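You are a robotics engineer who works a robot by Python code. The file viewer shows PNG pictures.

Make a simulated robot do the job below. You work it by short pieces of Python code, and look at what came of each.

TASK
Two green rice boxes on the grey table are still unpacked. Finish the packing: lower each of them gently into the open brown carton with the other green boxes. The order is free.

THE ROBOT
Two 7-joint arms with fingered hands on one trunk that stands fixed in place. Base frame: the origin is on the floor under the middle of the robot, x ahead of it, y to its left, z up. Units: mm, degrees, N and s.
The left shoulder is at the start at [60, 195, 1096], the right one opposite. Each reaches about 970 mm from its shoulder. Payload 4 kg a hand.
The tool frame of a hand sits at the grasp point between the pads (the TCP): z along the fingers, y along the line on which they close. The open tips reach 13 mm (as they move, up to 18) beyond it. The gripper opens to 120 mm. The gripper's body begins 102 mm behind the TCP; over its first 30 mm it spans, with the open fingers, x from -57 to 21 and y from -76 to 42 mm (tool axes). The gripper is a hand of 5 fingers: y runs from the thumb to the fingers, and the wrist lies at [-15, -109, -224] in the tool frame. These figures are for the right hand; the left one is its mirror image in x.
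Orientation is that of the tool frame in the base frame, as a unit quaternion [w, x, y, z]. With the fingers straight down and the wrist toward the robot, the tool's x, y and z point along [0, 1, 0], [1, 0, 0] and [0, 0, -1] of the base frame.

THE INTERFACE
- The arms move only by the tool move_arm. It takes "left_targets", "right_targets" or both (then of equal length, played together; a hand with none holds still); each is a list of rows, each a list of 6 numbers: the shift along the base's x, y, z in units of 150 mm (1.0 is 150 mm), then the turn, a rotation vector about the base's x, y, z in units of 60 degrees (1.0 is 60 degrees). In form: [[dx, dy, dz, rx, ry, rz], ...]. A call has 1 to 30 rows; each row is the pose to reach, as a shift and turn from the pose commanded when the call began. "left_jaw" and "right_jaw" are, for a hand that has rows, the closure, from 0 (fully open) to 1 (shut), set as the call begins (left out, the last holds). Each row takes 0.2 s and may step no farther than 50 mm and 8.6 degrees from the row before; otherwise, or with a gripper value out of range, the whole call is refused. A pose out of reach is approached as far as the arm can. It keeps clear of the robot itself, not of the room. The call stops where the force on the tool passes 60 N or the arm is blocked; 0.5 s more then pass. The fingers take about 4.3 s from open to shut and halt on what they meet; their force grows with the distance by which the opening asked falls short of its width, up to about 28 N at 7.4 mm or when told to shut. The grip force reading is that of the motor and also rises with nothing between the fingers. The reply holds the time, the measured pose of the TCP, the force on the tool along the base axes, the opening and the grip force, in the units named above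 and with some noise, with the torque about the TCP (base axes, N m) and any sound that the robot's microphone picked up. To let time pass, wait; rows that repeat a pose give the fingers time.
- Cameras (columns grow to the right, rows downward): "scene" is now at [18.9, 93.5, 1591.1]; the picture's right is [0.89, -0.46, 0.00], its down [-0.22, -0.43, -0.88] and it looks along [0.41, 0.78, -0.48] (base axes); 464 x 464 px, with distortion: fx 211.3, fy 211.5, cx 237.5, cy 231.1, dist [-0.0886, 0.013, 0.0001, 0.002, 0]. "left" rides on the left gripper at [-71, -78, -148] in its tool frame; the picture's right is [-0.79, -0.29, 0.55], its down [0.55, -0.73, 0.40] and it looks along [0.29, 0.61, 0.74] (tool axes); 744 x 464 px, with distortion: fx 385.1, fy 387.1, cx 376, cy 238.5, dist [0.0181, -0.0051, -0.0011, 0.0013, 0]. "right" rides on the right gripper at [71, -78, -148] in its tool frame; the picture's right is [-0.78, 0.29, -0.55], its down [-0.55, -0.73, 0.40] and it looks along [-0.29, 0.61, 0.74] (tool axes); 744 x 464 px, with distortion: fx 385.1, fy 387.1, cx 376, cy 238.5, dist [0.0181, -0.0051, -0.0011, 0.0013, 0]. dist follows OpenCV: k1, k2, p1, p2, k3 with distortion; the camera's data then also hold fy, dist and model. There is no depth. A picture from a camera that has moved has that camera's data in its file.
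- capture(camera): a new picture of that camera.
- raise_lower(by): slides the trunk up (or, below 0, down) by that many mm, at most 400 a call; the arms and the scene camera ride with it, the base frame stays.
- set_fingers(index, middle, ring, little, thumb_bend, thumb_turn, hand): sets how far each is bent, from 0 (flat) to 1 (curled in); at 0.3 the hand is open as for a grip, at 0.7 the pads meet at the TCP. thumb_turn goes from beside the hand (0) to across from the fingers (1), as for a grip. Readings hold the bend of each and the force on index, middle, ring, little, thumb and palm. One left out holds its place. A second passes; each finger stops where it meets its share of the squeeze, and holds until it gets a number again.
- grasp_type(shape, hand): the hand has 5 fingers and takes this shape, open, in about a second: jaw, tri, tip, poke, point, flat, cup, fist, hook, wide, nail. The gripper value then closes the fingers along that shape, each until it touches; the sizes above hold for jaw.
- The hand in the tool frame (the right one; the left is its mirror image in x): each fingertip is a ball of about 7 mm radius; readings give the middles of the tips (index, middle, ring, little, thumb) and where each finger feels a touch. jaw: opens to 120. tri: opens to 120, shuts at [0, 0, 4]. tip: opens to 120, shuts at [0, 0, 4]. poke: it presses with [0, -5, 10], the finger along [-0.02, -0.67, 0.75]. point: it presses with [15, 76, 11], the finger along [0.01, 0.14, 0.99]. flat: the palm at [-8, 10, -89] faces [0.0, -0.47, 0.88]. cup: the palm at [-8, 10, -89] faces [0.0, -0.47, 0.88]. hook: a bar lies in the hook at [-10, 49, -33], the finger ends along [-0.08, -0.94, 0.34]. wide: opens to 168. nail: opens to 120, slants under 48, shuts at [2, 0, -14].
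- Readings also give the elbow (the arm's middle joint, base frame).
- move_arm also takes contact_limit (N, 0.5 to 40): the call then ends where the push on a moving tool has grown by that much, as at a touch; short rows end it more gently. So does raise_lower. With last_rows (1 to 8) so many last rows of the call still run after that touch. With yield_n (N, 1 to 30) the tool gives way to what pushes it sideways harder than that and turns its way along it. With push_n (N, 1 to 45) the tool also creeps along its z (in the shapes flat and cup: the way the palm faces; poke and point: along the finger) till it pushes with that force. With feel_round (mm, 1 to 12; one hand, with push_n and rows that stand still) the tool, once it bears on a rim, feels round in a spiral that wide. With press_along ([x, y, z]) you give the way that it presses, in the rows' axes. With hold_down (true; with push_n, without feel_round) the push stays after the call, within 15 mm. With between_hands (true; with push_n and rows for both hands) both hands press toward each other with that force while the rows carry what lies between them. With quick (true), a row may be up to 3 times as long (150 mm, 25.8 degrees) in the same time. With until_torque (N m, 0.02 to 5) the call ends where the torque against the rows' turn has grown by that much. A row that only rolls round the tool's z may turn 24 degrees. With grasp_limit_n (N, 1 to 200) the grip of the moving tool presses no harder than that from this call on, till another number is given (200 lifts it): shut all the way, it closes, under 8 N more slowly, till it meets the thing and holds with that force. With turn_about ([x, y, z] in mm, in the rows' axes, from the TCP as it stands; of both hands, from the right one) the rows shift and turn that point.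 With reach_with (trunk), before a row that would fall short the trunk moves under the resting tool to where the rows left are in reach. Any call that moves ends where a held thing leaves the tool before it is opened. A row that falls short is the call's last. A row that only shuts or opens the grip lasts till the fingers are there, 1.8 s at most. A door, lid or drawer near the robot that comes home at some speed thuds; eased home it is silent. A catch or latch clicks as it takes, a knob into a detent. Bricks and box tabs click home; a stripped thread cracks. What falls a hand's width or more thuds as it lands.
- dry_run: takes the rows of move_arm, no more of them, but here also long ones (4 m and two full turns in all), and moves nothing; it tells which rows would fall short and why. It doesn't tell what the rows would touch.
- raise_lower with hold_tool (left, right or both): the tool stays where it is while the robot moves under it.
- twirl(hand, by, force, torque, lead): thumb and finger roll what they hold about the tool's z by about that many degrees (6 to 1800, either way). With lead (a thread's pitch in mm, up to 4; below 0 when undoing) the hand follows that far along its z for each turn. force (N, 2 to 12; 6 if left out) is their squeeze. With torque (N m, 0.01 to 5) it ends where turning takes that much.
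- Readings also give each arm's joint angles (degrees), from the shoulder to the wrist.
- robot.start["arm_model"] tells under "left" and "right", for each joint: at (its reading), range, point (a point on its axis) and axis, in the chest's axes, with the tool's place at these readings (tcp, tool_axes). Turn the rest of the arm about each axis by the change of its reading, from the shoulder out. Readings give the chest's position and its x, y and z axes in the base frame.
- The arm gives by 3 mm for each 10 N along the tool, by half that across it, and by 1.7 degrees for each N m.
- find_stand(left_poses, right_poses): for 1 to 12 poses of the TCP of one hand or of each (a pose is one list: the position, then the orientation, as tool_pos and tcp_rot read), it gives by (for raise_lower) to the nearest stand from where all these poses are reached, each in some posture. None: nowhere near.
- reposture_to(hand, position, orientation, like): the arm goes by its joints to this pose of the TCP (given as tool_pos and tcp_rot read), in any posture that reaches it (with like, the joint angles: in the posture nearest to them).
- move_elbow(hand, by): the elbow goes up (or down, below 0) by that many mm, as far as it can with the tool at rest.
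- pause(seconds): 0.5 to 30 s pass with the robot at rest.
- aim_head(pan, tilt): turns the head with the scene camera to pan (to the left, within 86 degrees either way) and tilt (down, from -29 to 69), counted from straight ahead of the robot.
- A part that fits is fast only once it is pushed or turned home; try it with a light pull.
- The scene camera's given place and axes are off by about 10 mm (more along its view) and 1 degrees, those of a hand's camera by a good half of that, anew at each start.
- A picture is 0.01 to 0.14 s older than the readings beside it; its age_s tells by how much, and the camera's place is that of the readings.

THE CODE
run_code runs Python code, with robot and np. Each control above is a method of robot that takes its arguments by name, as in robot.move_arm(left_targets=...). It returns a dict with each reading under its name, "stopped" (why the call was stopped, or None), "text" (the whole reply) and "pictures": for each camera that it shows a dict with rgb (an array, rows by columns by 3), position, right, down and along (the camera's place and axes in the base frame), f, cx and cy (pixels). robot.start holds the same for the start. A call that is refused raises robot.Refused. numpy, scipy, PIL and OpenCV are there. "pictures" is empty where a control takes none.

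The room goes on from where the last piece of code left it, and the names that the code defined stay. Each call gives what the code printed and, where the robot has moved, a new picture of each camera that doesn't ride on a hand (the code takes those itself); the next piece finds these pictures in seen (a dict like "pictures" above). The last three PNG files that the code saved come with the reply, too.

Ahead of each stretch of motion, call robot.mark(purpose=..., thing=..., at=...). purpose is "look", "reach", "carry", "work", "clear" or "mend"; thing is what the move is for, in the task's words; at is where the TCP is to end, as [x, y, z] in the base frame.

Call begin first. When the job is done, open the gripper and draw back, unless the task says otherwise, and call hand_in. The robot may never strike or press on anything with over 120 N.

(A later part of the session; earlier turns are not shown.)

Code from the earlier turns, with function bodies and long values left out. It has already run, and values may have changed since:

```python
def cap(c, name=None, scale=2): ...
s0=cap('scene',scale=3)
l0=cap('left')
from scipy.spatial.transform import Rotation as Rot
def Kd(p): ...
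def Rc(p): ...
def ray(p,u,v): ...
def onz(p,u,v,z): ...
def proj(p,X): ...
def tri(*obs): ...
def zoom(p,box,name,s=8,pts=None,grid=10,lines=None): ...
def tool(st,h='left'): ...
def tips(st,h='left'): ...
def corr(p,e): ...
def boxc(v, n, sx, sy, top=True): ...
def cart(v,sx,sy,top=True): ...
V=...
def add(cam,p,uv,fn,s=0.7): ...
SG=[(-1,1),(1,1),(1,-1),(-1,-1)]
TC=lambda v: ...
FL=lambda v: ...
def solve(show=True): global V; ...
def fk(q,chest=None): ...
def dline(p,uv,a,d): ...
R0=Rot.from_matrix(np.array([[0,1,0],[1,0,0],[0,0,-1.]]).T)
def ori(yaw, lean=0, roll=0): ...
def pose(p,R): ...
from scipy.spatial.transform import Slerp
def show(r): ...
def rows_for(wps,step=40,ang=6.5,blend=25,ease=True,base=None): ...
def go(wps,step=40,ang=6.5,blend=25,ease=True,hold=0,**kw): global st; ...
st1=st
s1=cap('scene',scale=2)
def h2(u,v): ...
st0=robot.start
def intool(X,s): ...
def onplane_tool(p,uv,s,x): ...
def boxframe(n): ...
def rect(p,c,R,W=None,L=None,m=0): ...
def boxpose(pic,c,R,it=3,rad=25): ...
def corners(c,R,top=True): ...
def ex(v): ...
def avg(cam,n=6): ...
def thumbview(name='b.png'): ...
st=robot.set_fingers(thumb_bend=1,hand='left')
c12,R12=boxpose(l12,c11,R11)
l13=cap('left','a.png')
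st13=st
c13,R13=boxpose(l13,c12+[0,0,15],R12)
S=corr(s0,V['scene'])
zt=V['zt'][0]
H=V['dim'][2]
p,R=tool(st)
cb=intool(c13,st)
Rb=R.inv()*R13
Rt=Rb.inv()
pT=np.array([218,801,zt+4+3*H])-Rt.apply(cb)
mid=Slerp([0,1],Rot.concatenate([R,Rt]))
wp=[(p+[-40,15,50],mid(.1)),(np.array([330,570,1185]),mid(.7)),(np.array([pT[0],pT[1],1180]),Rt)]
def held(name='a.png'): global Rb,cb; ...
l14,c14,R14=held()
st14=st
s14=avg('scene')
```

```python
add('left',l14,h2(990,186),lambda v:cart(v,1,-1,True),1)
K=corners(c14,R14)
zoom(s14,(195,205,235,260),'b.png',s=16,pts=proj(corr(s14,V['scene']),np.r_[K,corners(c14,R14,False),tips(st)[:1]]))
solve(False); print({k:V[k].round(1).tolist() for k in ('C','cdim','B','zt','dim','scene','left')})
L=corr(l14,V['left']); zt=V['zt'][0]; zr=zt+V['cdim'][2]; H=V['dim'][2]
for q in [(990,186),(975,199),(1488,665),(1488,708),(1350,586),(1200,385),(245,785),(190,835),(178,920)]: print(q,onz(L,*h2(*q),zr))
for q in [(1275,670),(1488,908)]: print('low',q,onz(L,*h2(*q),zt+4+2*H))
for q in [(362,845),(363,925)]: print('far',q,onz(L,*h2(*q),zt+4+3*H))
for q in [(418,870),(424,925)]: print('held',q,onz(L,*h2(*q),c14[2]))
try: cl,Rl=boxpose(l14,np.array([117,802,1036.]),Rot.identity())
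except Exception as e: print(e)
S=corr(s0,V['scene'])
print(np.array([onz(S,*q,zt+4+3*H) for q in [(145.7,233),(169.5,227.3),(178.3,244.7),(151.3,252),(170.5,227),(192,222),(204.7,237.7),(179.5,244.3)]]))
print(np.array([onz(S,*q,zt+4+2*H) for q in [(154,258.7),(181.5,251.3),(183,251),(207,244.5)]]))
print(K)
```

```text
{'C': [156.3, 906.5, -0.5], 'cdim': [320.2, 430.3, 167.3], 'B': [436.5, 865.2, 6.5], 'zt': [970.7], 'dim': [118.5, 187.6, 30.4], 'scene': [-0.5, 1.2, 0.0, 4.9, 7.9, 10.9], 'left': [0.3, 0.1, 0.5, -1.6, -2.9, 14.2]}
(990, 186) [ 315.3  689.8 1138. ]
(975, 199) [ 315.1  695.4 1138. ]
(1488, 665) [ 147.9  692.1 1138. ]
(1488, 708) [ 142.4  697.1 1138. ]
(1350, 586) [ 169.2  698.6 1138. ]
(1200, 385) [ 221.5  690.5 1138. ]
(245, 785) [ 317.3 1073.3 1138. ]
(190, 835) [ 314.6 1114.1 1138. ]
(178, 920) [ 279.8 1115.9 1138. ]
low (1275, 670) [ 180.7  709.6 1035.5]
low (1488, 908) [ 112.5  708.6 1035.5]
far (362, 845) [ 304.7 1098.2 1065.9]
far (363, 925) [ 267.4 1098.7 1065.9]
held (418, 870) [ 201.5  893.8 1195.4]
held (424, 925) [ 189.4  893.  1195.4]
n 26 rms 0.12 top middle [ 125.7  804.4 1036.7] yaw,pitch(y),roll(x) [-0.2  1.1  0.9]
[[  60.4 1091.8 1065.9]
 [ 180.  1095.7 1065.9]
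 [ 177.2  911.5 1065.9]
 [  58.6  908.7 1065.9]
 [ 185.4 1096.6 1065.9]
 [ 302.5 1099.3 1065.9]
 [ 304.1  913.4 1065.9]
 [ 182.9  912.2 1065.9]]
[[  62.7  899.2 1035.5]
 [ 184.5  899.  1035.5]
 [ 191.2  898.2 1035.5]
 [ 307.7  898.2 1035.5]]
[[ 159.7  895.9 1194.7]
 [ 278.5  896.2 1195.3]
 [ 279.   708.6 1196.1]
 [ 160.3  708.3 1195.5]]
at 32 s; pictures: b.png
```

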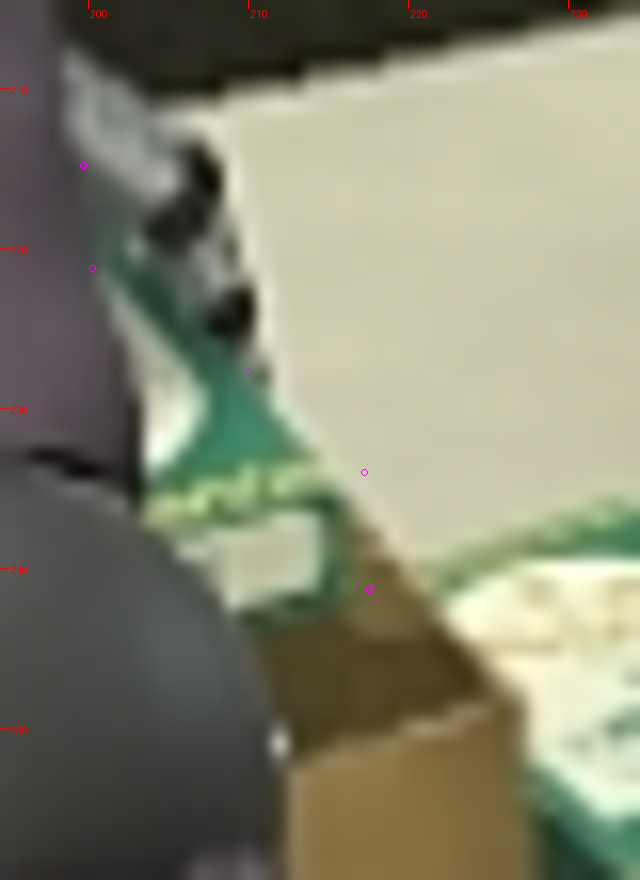

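```python
p,R=tool(st)
robot.mark(purpose='carry',thing='green rice box into the brown carton',at=[202,801,1051])
go([(np.array([201,801,1088.]),R)],step=18)
l15,c15,R15=held(); st15=st
s15=avg('scene'); zoom(s15,(100,140,280,320),'b.png',s=6)
```

```text
t 35.0 stopped None
   left_tool_pos [201.0, 799.7, 1090.8]
   left_tcp_rot [-0.007, 0.72, 0.694, -0.005]
   left_ft_force [-0.3, -0.2, -5.9]
   left_ft_torque [-0.02, 0.11, -0.02]
   left_finger_gap 117.6
   left_grasp_force 21.0
   left_shape fingers
   left_bend [0.2, 0.22, 0.22, 0.18, 0.38, 0.99]
   left_finger forces [8.5, 6.5, 5.9, 0.0, 21.0, 0.1]
   left_fingertips [[-7.6, 85.8, -3.3], [11.5, 83.7, 3.1], [28.5, 83.2, -3.6], [49.2, 79.3, -24.7], [-0.1, -45.8, 5.5]]
   left_touch [[-7.6, 79.5, -18.1], [11.1, 79.4, 3.8], [29.1, 79.1, -5.6], None, [0.3, -40.6, 2.2]]
   left_joint angles [60.4, 27.1, -37.8, 47.5, 53.0, 90.1, -91.5]
   left_elbow [130.9, 458.6, 1317.8]
   chest position [0.7, 1.2, 1099.9]
n 147 rms 0.28 top middle [ 223.5  804.2 1104.3] yaw,pitch(y),roll(x) [-0.1 -0.3 -0.1]
in tool [  5.4  22.  -13.9]
at 35 s; pictures: scene, a.png, b.png
```

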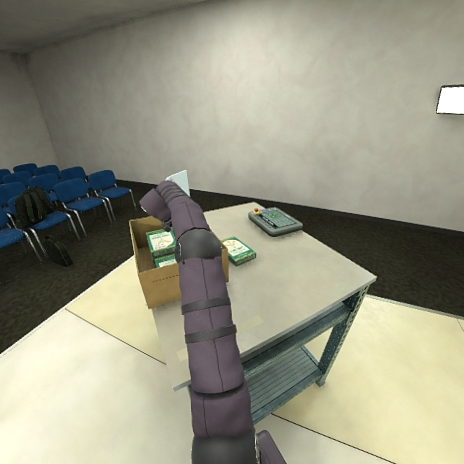

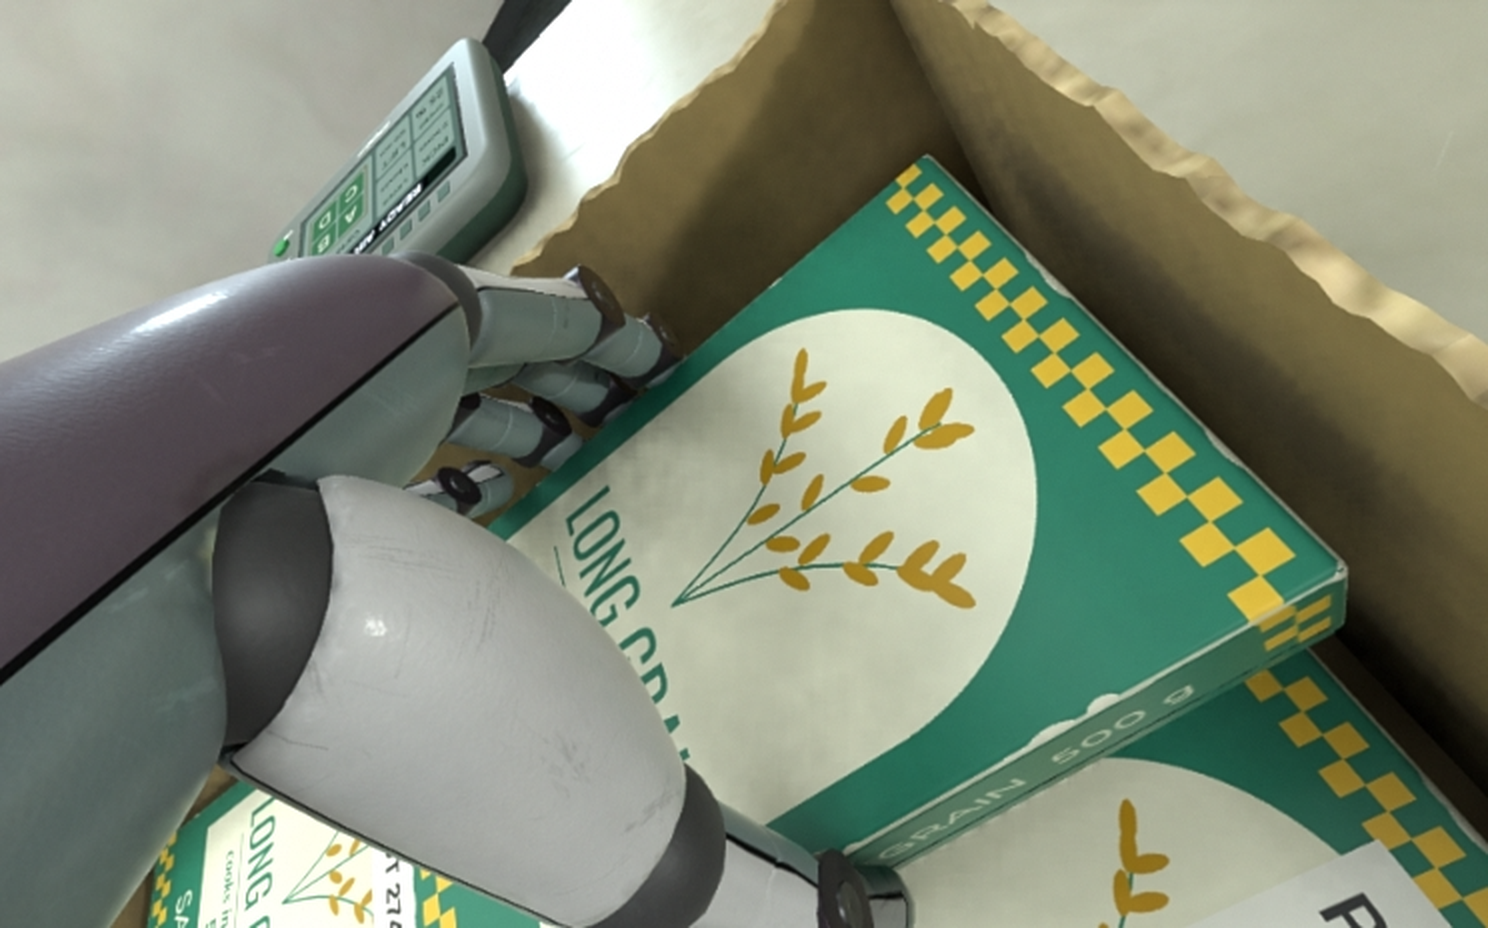

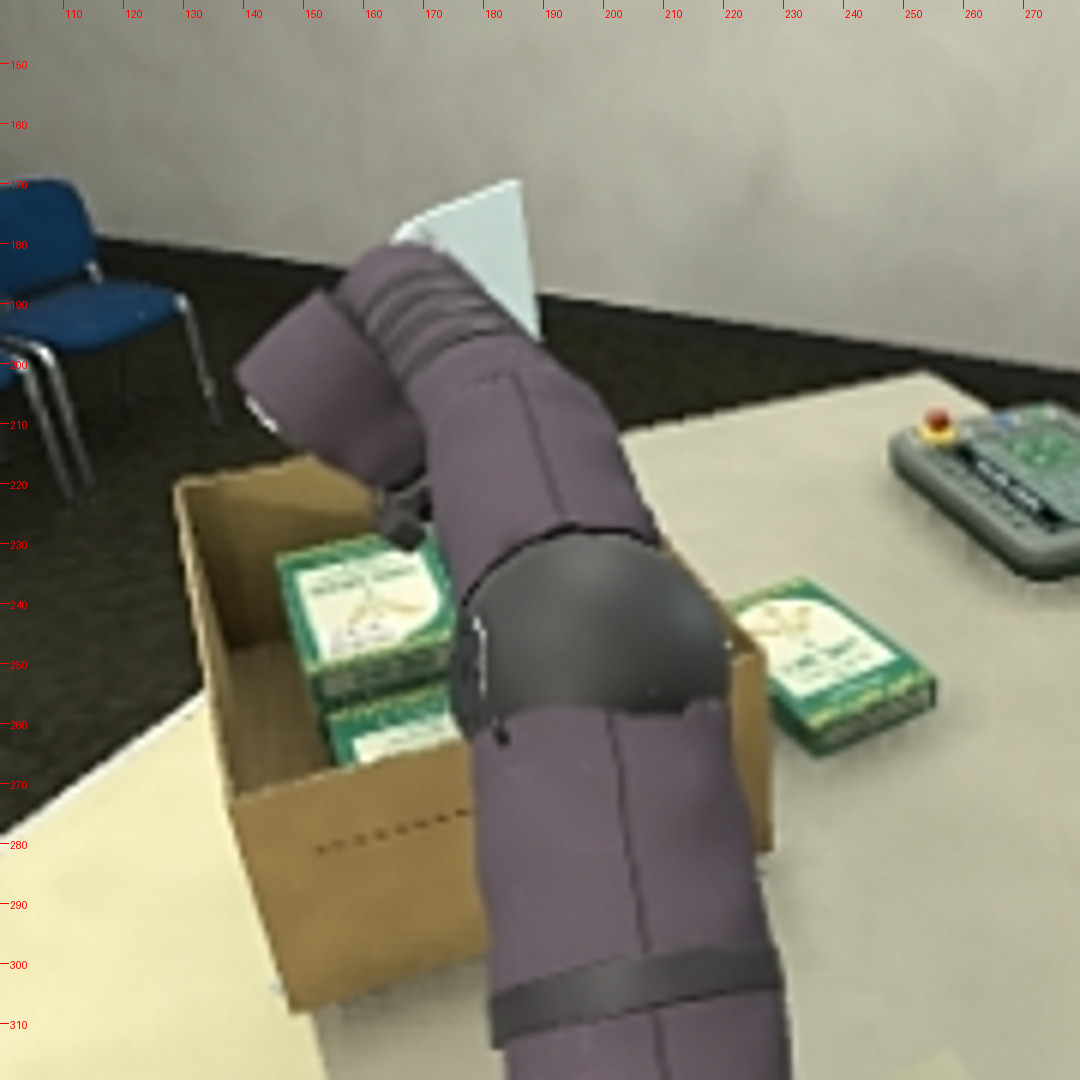

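```python
def ortho(p):
    U,_,Vt=np.linalg.svd(Rc(p)); return Rot.from_matrix(U@Vt)
CO=intool(l0['position'],st0); CR=tool(st0)[1].inv()*ortho(l0); print(CO)
def toolfrom(l):
    R=ortho(l)*CR.inv(); return np.array(l['position'])-R.apply(CO),R
for l,s in ((l13,st13),(l14,st14),(l15,st15)): print(toolfrom(l)[0],tool(s)[0])
L=corr(l15,V['left']); L14=corr(l14,V['left'])
for zr in (1132,1138):
    print(zr,[onz(L,*h2(*q),zr)[:2] for q in [(778,0),(790,3),(672,105),(680,108),(580,200),(517,265),(985,0),(940,0),(1488,345),(1488,405),(1265,205),(1255,240)]])
# inner vertical corner
for q in [(890,0),(925,75),(975,175)]:
    o,d=ray(L,*h2(*q)); print([o+d*(y-o[1])/d[1] for y in (696,698)])
print(tri((L14,*h2(1346,840)),(L,*h2(1379,841))))
print(tri((L14,*h2(1177,810)),(L,*h2(1126,799))))
cl,Rl=boxpose(l15,np.array([124,803,1036.]),Rot.identity(),rad=10)
print(onz(L,*h2(283,902),1066.5), R.from_euler('z',-V['A'][2],degrees=True).apply([*(V['f2']-V['A'][:2]),0]))
```

```text
[ -68.6  -78.1 -147.9]
[ 552.   503.8 1004.1] [ 553.   505.3 1002.6]
[ 197.6  798.5 1180.2] [ 196.9  799.9 1180.6]
[ 201.5  800.4 1089.4] [ 201.   799.7 1090.8]
1132 [array([325.9, 714.6]), array([320.9, 713.3]), array([325.6, 748.8]), array([321.7, 747.5]), array([323.7, 781.8]), array([322.3, 806. ]), array([271.4, 690.1]), array([281.1, 694.5]), array([168.5, 691.7]), array([163.3, 696.3]), array([198.7, 692.4]), array([195.3, 696.3])]
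1138 [array([314.1, 715.9]), array([309.4, 714.7]), array([313.8, 748. ]), array([310.2, 746.9]), array([312.1, 779. ]), array([310.7, 801.8]), array([262.9, 693. ]), array([272.1, 697.1]), array([166.4, 694.5]), array([161.6, 698.8]), array([194.7, 695.1]), array([191.5, 698.8])]
[array([ 309.7,  696. , 1121.8]), array([ 301.1,  698. , 1127.1])]
[array([ 311.1,  696. , 1099.1]), array([ 302.4,  698. , 1105.5])]
[array([ 310.2,  696. , 1062.6]), array([ 301.6,  698. , 1070.8])]
(array([136.9, 723.4, 997.3]), [0.4, 0.4])
(array([ 155.2,  754.1, 1079.8]), [0.6, 0.6])
n 10 rms 0.08 top middle [ 125.2  806.3 1042.9] yaw,pitch(y),roll(x) [0.4 4.3 3.9]
[ 247.2 1012.1 1066.5] [0.6 5.9 0. ]
at 35 s; pictures: none, as the robot has not moved
```

```python
p,R=tool(st)
go([(np.array([206,800,1062.]),R),(np.array([206,800,1046.]),R)],step=4,ease=False,blend=4,contact_limit=3.5)
l16,c16,R16=held(); st16=st
```

```text
t 37.9 stopped stopped in row 12 (left hand): the force on the tool changed by as much as was asked; the commanded pose now lies on the row's line, as far along as the tool got
   left_tool_pos [204.6, 798.4, 1051.8]
   left_tcp_rot [-0.008, 0.72, 0.694, -0.005]
   left_ft_force [1.3, 2.0, -2.5]
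   left_ft_torque [0.01, 0.18, 0.04]
   left_finger_gap 117.6
   left_grasp_force 20.9
   left_shape fingers
   left_bend [0.2, 0.22, 0.22, 0.17, 0.38, 0.99]
   left_finger forces [8.5, 6.5, 5.9, 0.1, 20.4, 0.0]
   left_fingertips [[-7.6, 85.8, -3.3], [11.5, 83.7, 3.1], [28.5, 83.2, -3.6], [48.7, 79.8, -25.5], [-0.1, -45.8, 5.5]]
   left_touch [[-8.6, 79.4, -17.8], [10.4, 79.2, 3.3], [28.9, 78.9, -6.0], None, [0.1, -40.5, 2.1]]
   left_joint angles [58.1, 28.3, -40.1, 52.6, 54.4, 86.2, -95.3]
   left_elbow [141.8, 465.6, 1314.9]
   chest position [0.8, 1.0, 1100.4]
n 129 rms 0.26 top middle [ 226.5  800.2 1067.8] yaw,pitch(y),roll(x) [ 0.  -0.1  0. ]
in tool [  2.7  21.6 -16.4]
at 38 s; pictures: scene, a.png
```

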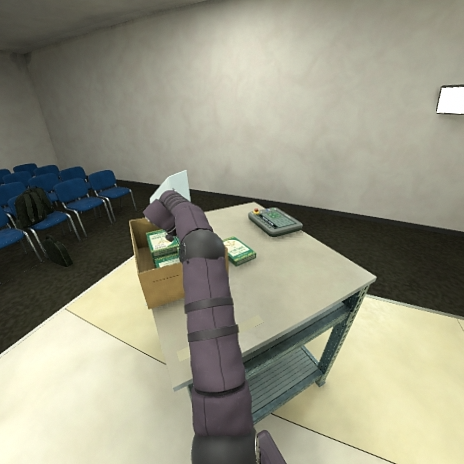

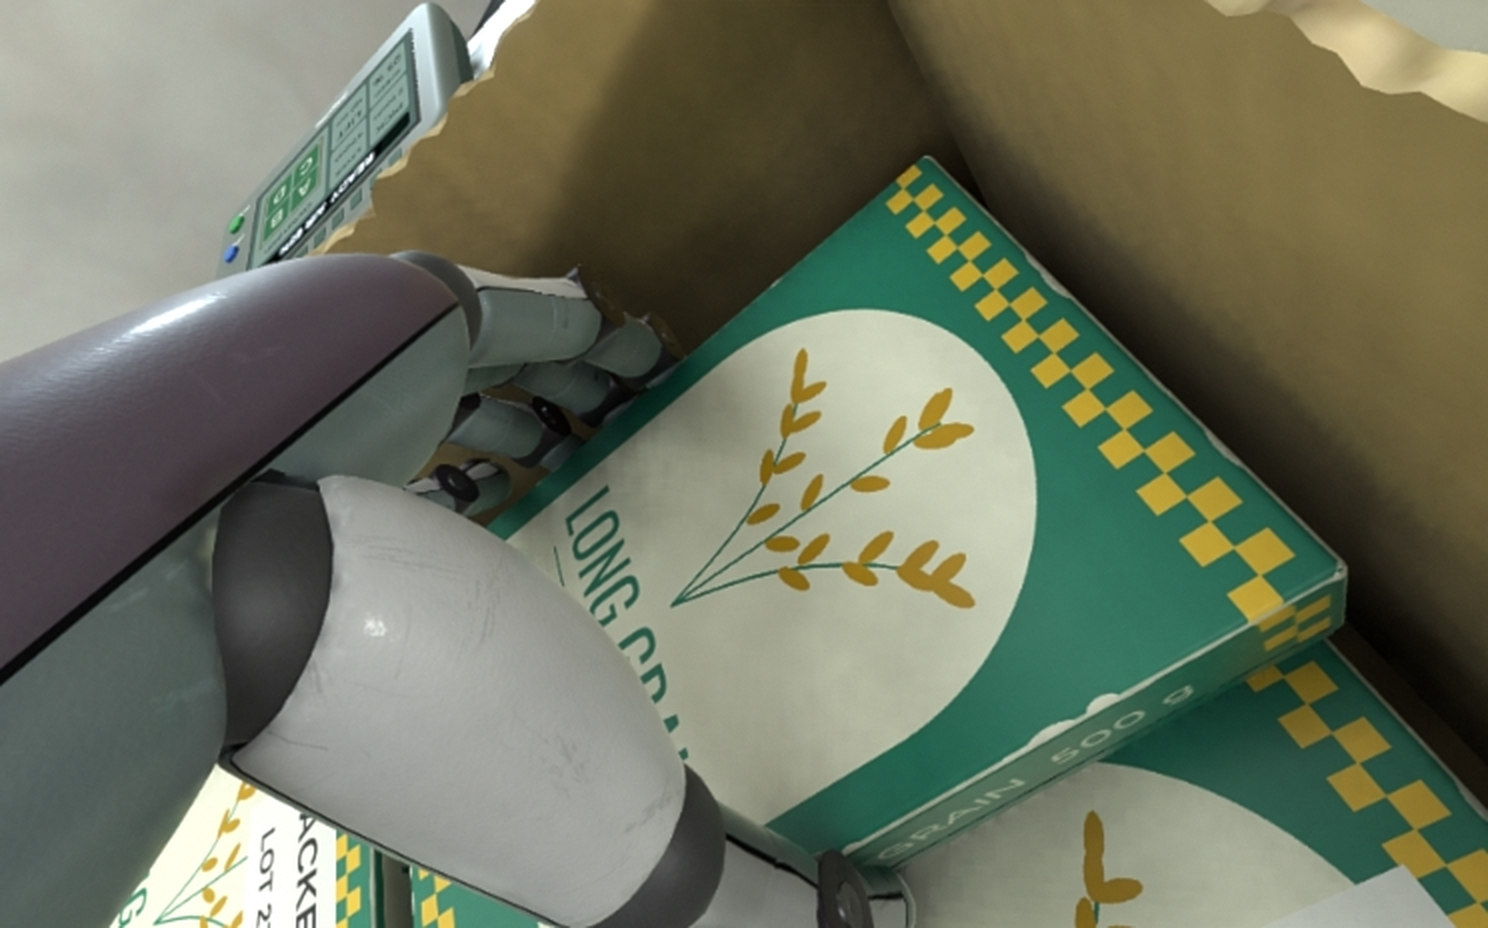

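```python
def armpts(s):
    pts,ax,tcp,T=fk(s['left_joint angles'],s['chest position']); d=np.array(s['left_tool_pos'])-tcp
    return pts+d,ax,d
def circ(c,a,r,n=24):
    a=a/np.linalg.norm(a); e1=np.cross(a,[.3,.5,.8]); e1/=np.linalg.norm(e1); e2=np.cross(a,e1)
    t=np.linspace(0,2*np.pi,n+1); return c+r*(np.outer(np.cos(t),e1)+np.outer(np.sin(t),e2))
def overlay(pic,s,box,name,sc):
    pts,ax,d=armpts(s); print(d,pts[5],ax[5].round(2).tolist()); S=corr(pic,V['scene']); W=pts[5]
    Ls=[proj(S,circ(W+ax[5]*t,ax[5],r)) for t,r in HS]+[proj(S,circ(W-ax[6]*t,ax[6],r)) for t,r in FS]+[proj(S,circ(W+ax[4]*t,ax[4],48)) for t in (100,200)]
    zoom(pic,box,name,s=sc,lines=Ls,pts=proj(S,[W]))
HS=[(-80,25),(0,45),(80,25)]; FS=[(70,35),(100,28)]
overlay(s0,st0,(170,10,330,190),'a.png',6)
overlay(s14,st14,(115,140,225,250),'b.png',9)
overlay(s1,st1,(255,175,365,285),'c.png',9)
```

```text
[0.5 1.4 3.1] [ 184.6  407.  1631.3] [-0.12, 0.99, -0.09]
[-0.5  2.2  1.8] [  92.6  817.5 1406.1] [-0.79, 0.21, -0.58]
[1.1 0.6 3. ] [ 515.7  556.7 1313.2] [-0.44, 0.71, -0.55]
at 38 s; pictures: a.png, b.png, c.png
```

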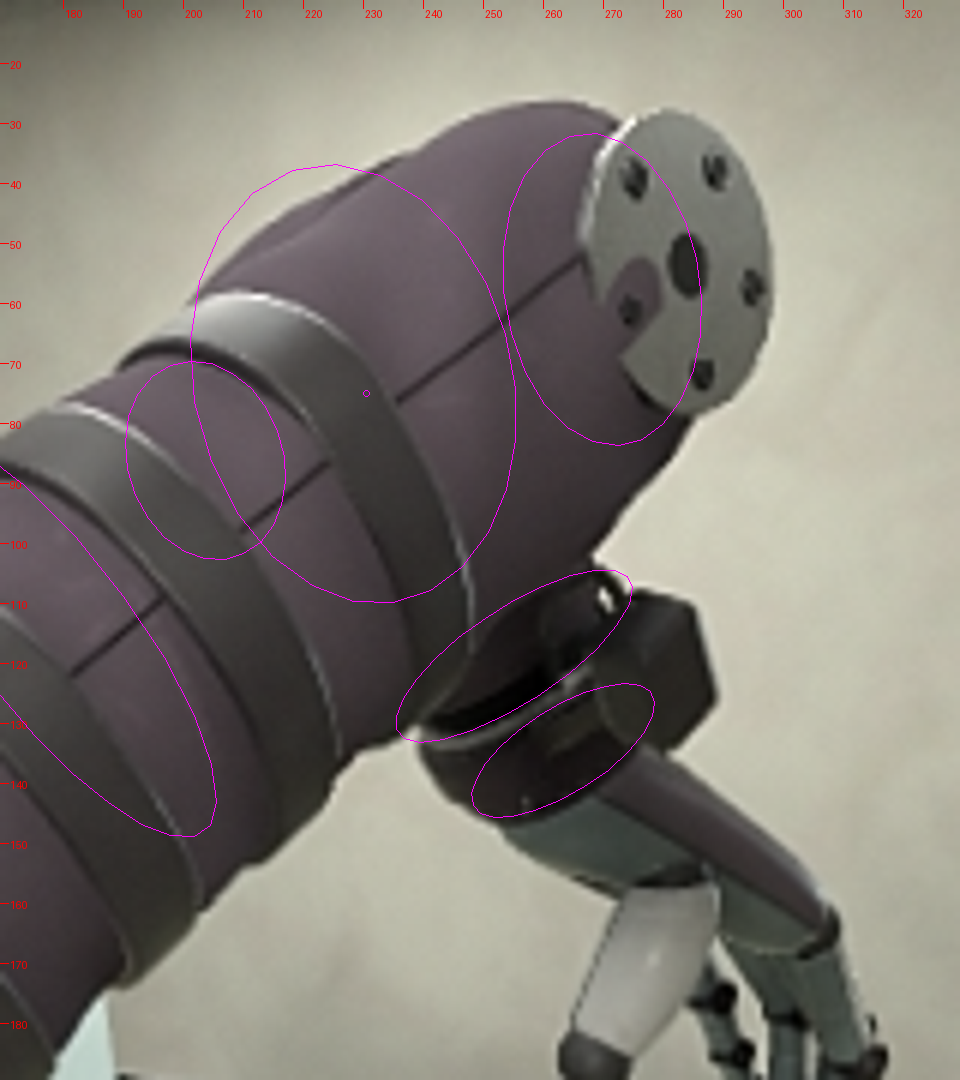

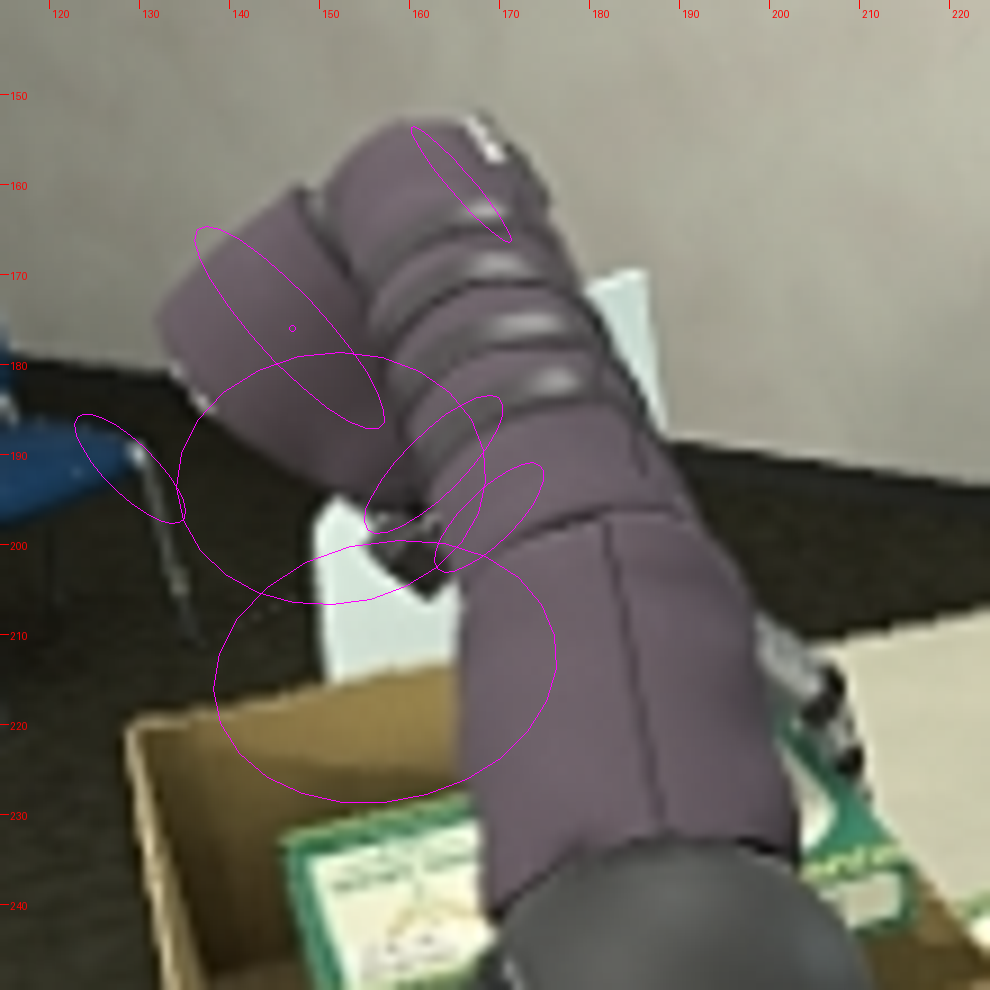

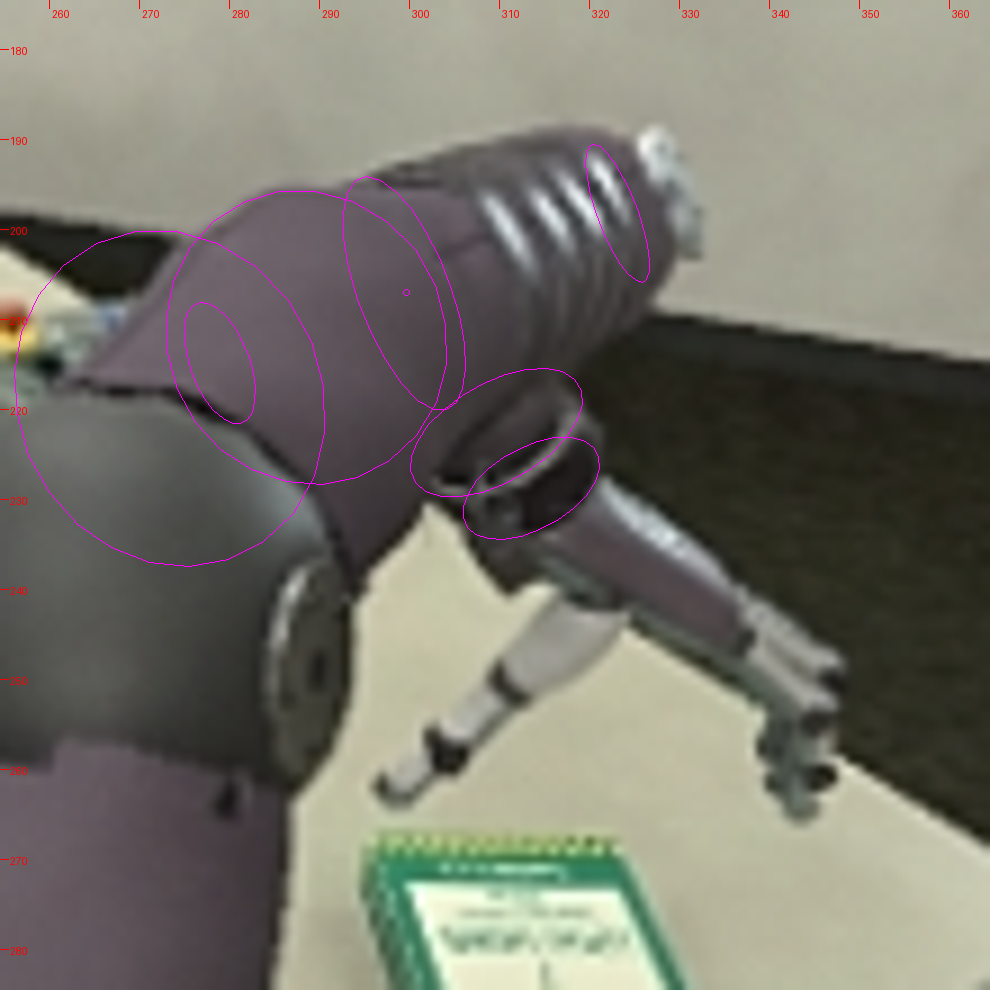

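```python
robot.mark(purpose='clear',thing='green rice box in the brown carton',at=st['left_tool_pos'])
st=robot.set_fingers(thumb_bend=.4,hand='left'); show(st)
l17,c17,R17=held()
```

```text
t 39.3 stopped None
   left_tool_pos [205.4, 798.3, 1053.9]
   left_tcp_rot [-0.008, 0.72, 0.693, -0.005]
   left_ft_force [-0.3, -4.1, 0.0]
   left_mean force [0.96, -0.67, -0.03]
   left_ft_torque [-0.01, 0.08, 0.04]
   left_finger_gap 119.6
   left_grasp_force 3.6
   left_shape fingers
   left_bend [0.22, 0.23, 0.22, 0.18, 0.4, 1.0]
   left_finger forces [3.5, 0.0, 0.0, 0.0, 3.6, 0.0]
   left_fingertips [[-6.8, 82.7, 0.9], [11.2, 83.0, 4.4], [28.7, 83.5, -2.9], [49.4, 79.3, -24.3], [5.0, -51.6, 5.4]]
   left_touch [[-8.3, 74.9, -15.3], None, None, None, [3.6, -45.1, -4.1]]
   left_joint angles [58.2, 28.3, -40.0, 52.5, 54.5, 86.4, -95.2]
   left_elbow [141.8, 465.6, 1314.9]
   chest position [1.3, 2.4, 1100.0]
n 135 rms 0.28 top middle [ 222.6  801.4 1067.4] yaw,pitch(y),roll(x) [-1.5  0.   0. ]
in tool [  3.8  16.8 -13.8]
at 39 s; pictures: scene, a.png
```

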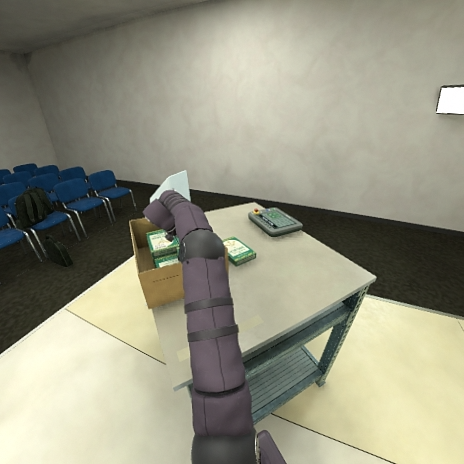

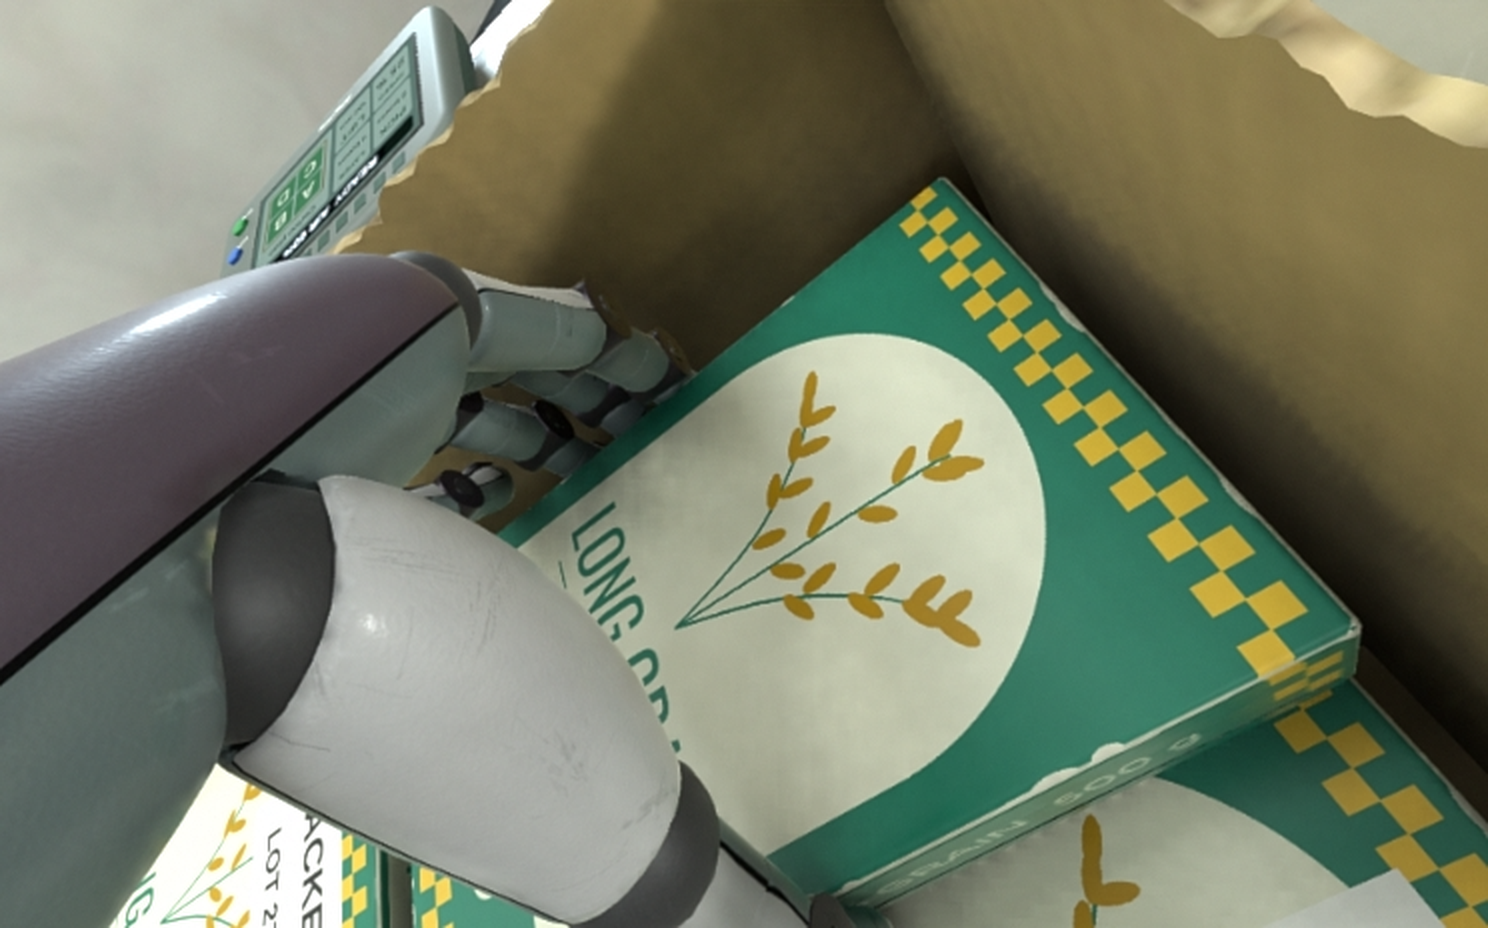

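```python
st=robot.set_fingers(thumb_bend=.36,hand='left'); show(st)
l17,c17,R17=held()
tt=np.array(st['left_fingertips'][4]); t0=tips(st)[4]; print(t0, proj(corr(s14,V['scene']),l14['position']))
p,R=tool(st)
def about_thumb(t,roll,lean=0):
    Q=Rot.from_euler('y',-roll,degrees=True)*Rot.from_euler('x',lean,degrees=True)*R
    return (np.array(t,float)-Q.apply(tt),Q)
wp=[about_thumb([t0[0]+3,801,1052],10,-1),about_thumb([159,798,1052],20,-2),about_thumb([171,798,1052],27,-2),about_thumb([181,798,1052],32,-2)]
for q,Q in wp: print(q,'tips',(q+Q.apply(st['left_fingertips']))[:4].max(0),'cam',q+Q.apply([-71,-78,-148]),'wrist',q+Q.apply([15,-109,-224]))
print(robot.dry_run(left_targets=rows_for(wp,step=8,ang=4,blend=5))['text'])
```

```text
t 40.5 stopped None
   left_tool_pos [206.0, 798.7, 1051.7]
   left_tcp_rot [-0.006, 0.72, 0.694, -0.004]
   left_ft_force [1.6, 0.3, 0.7]
   left_mean force [0.86, -0.9, 0.39]
   left_ft_torque [-0.01, -0.01, -0.04]
   left_finger_gap 125.6
   left_grasp_force 0.2
   left_shape fingers
   left_bend [0.22, 0.23, 0.22, 0.18, 0.37, 1.0]
   left_finger forces [0.7, 0.0, 0.1, 0.0, 0.0, 0.1]
   left_fingertips [[-6.7, 83.0, -1.2], [10.8, 81.7, 4.1], [28.7, 83.5, -2.9], [49.4, 79.3, -24.3], [5.8, -56.7, 4.6]]
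   left_touch [[-8.0, 74.1, -18.0], None, None, None, None]
   left_joint angles [58.4, 28.4, -39.8, 52.5, 54.7, 86.3, -95.4]
   left_elbow [140.3, 464.4, 1314.5]
   chest position [1.4, 2.7, 1100.0]
n 128 rms 0.26 top middle [ 222.4  803.4 1067. ] yaw,pitch(y),roll(x) [-1.5  0.1  0. ]
in tool [  5.3  16.  -15.5]
[ 149.5  806.6 1047.9] [[164.4 205.8]]
[ 207.5  793.2 1065.7] tips [ 290.5  840.  1101.9] cam [ 104.1  727.2 1199.8] wrist [  64.7  815.4 1269.2]
[ 210.7  790.2 1075.1] tips [ 289.8  837.4 1123.3] cam [  85.3  726.9 1190.4] wrist [  35.   816.4 1250.4]
[ 219.5  790.2 1081.3] tips [ 295.   837.4 1137.5] cam [  80.9  726.9 1180.4] wrist [  23.7  816.4 1233.8]
[ 226.8  790.2 1085.4] tips [ 299.2  837.4 1146.9] cam [  80.1  726.9 1172. ] wrist [  18.4  816.4 1220.3]
every row is in reach
left fingertips at the last pose, as now bent (base frame): [[296.0, 781.0, 1130.0], [299.0, 799.0, 1125.0], [297.0, 817.0, 1130.0], [284.0, 837.0, 1147.0], [180.0, 798.0, 1053.0]]
at 41 s; pictures: scene, a.png
```

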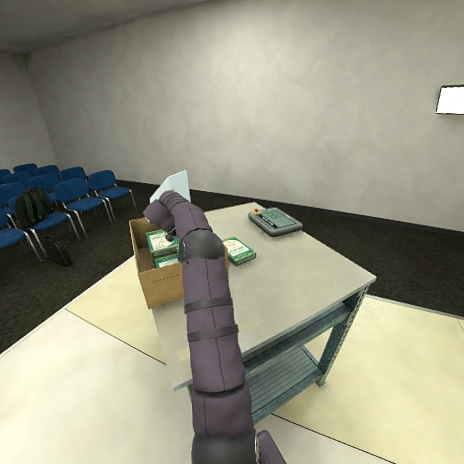

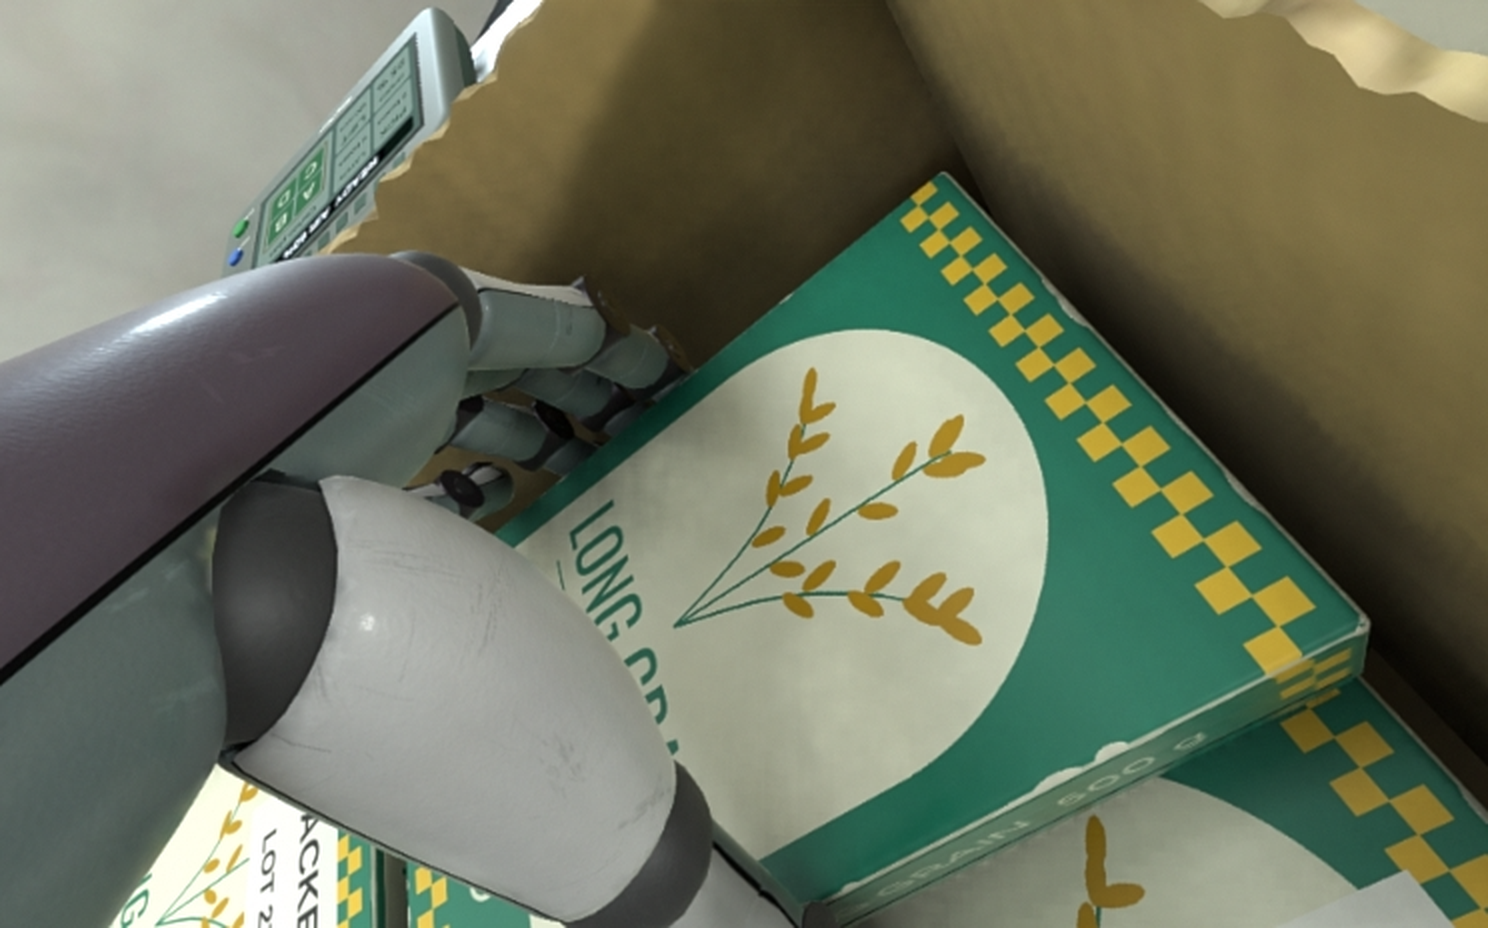

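```python
robot.mark(purpose='work',thing='green rice box, slid to its place in the brown carton',at=wp[-1][0].round().tolist())
go(wp,step=8,ang=4,blend=5,contact_limit=9)
l18=cap('left','a.png'); c18,R18=boxpose(l18,np.array([245,802,1067.]),Rot.identity()); st18=st
s18=avg('scene'); zoom(s18,(100,140,280,320),'b.png',s=6)
```

```text
t 43.3 stopped None
   left_tool_pos [225.7, 789.7, 1087.0]
   left_tcp_rot [0.193, 0.695, 0.668, 0.184]
   left_ft_force [-2.0, -0.7, -0.2]
   left_ft_torque [0.0, 0.03, 0.04]
   left_finger_gap 131.6
   left_grasp_force 1.6
   left_shape fingers
   left_bend [0.22, 0.23, 0.22, 0.18, 0.37, 1.0]
   left_finger forces [0.0, 0.0, 0.0, 0.1, 2.1, 0.0]
   left_fingertips [[-7.1, 82.0, -0.5], [10.8, 81.7, 4.1], [28.7, 83.5, -2.9], [49.4, 79.3, -24.3], [4.5, -64.6, 2.2]]
   left_touch [None, None, None, None, [3.5, -58.1, 5.0]]
   left_joint angles [76.1, 27.7, -27.9, 56.0, 81.9, 96.4, -104.5]
   left_elbow [88.7, 480.0, 1309.9]
   chest position [0.9, 2.8, 1099.9]
n 166 rms 0.25 top middle [ 241.   802.3 1068.2] yaw,pitch(y),roll(x) [-0.2  0.   0. ]
at 43 s; pictures: scene, a.png, b.png
```

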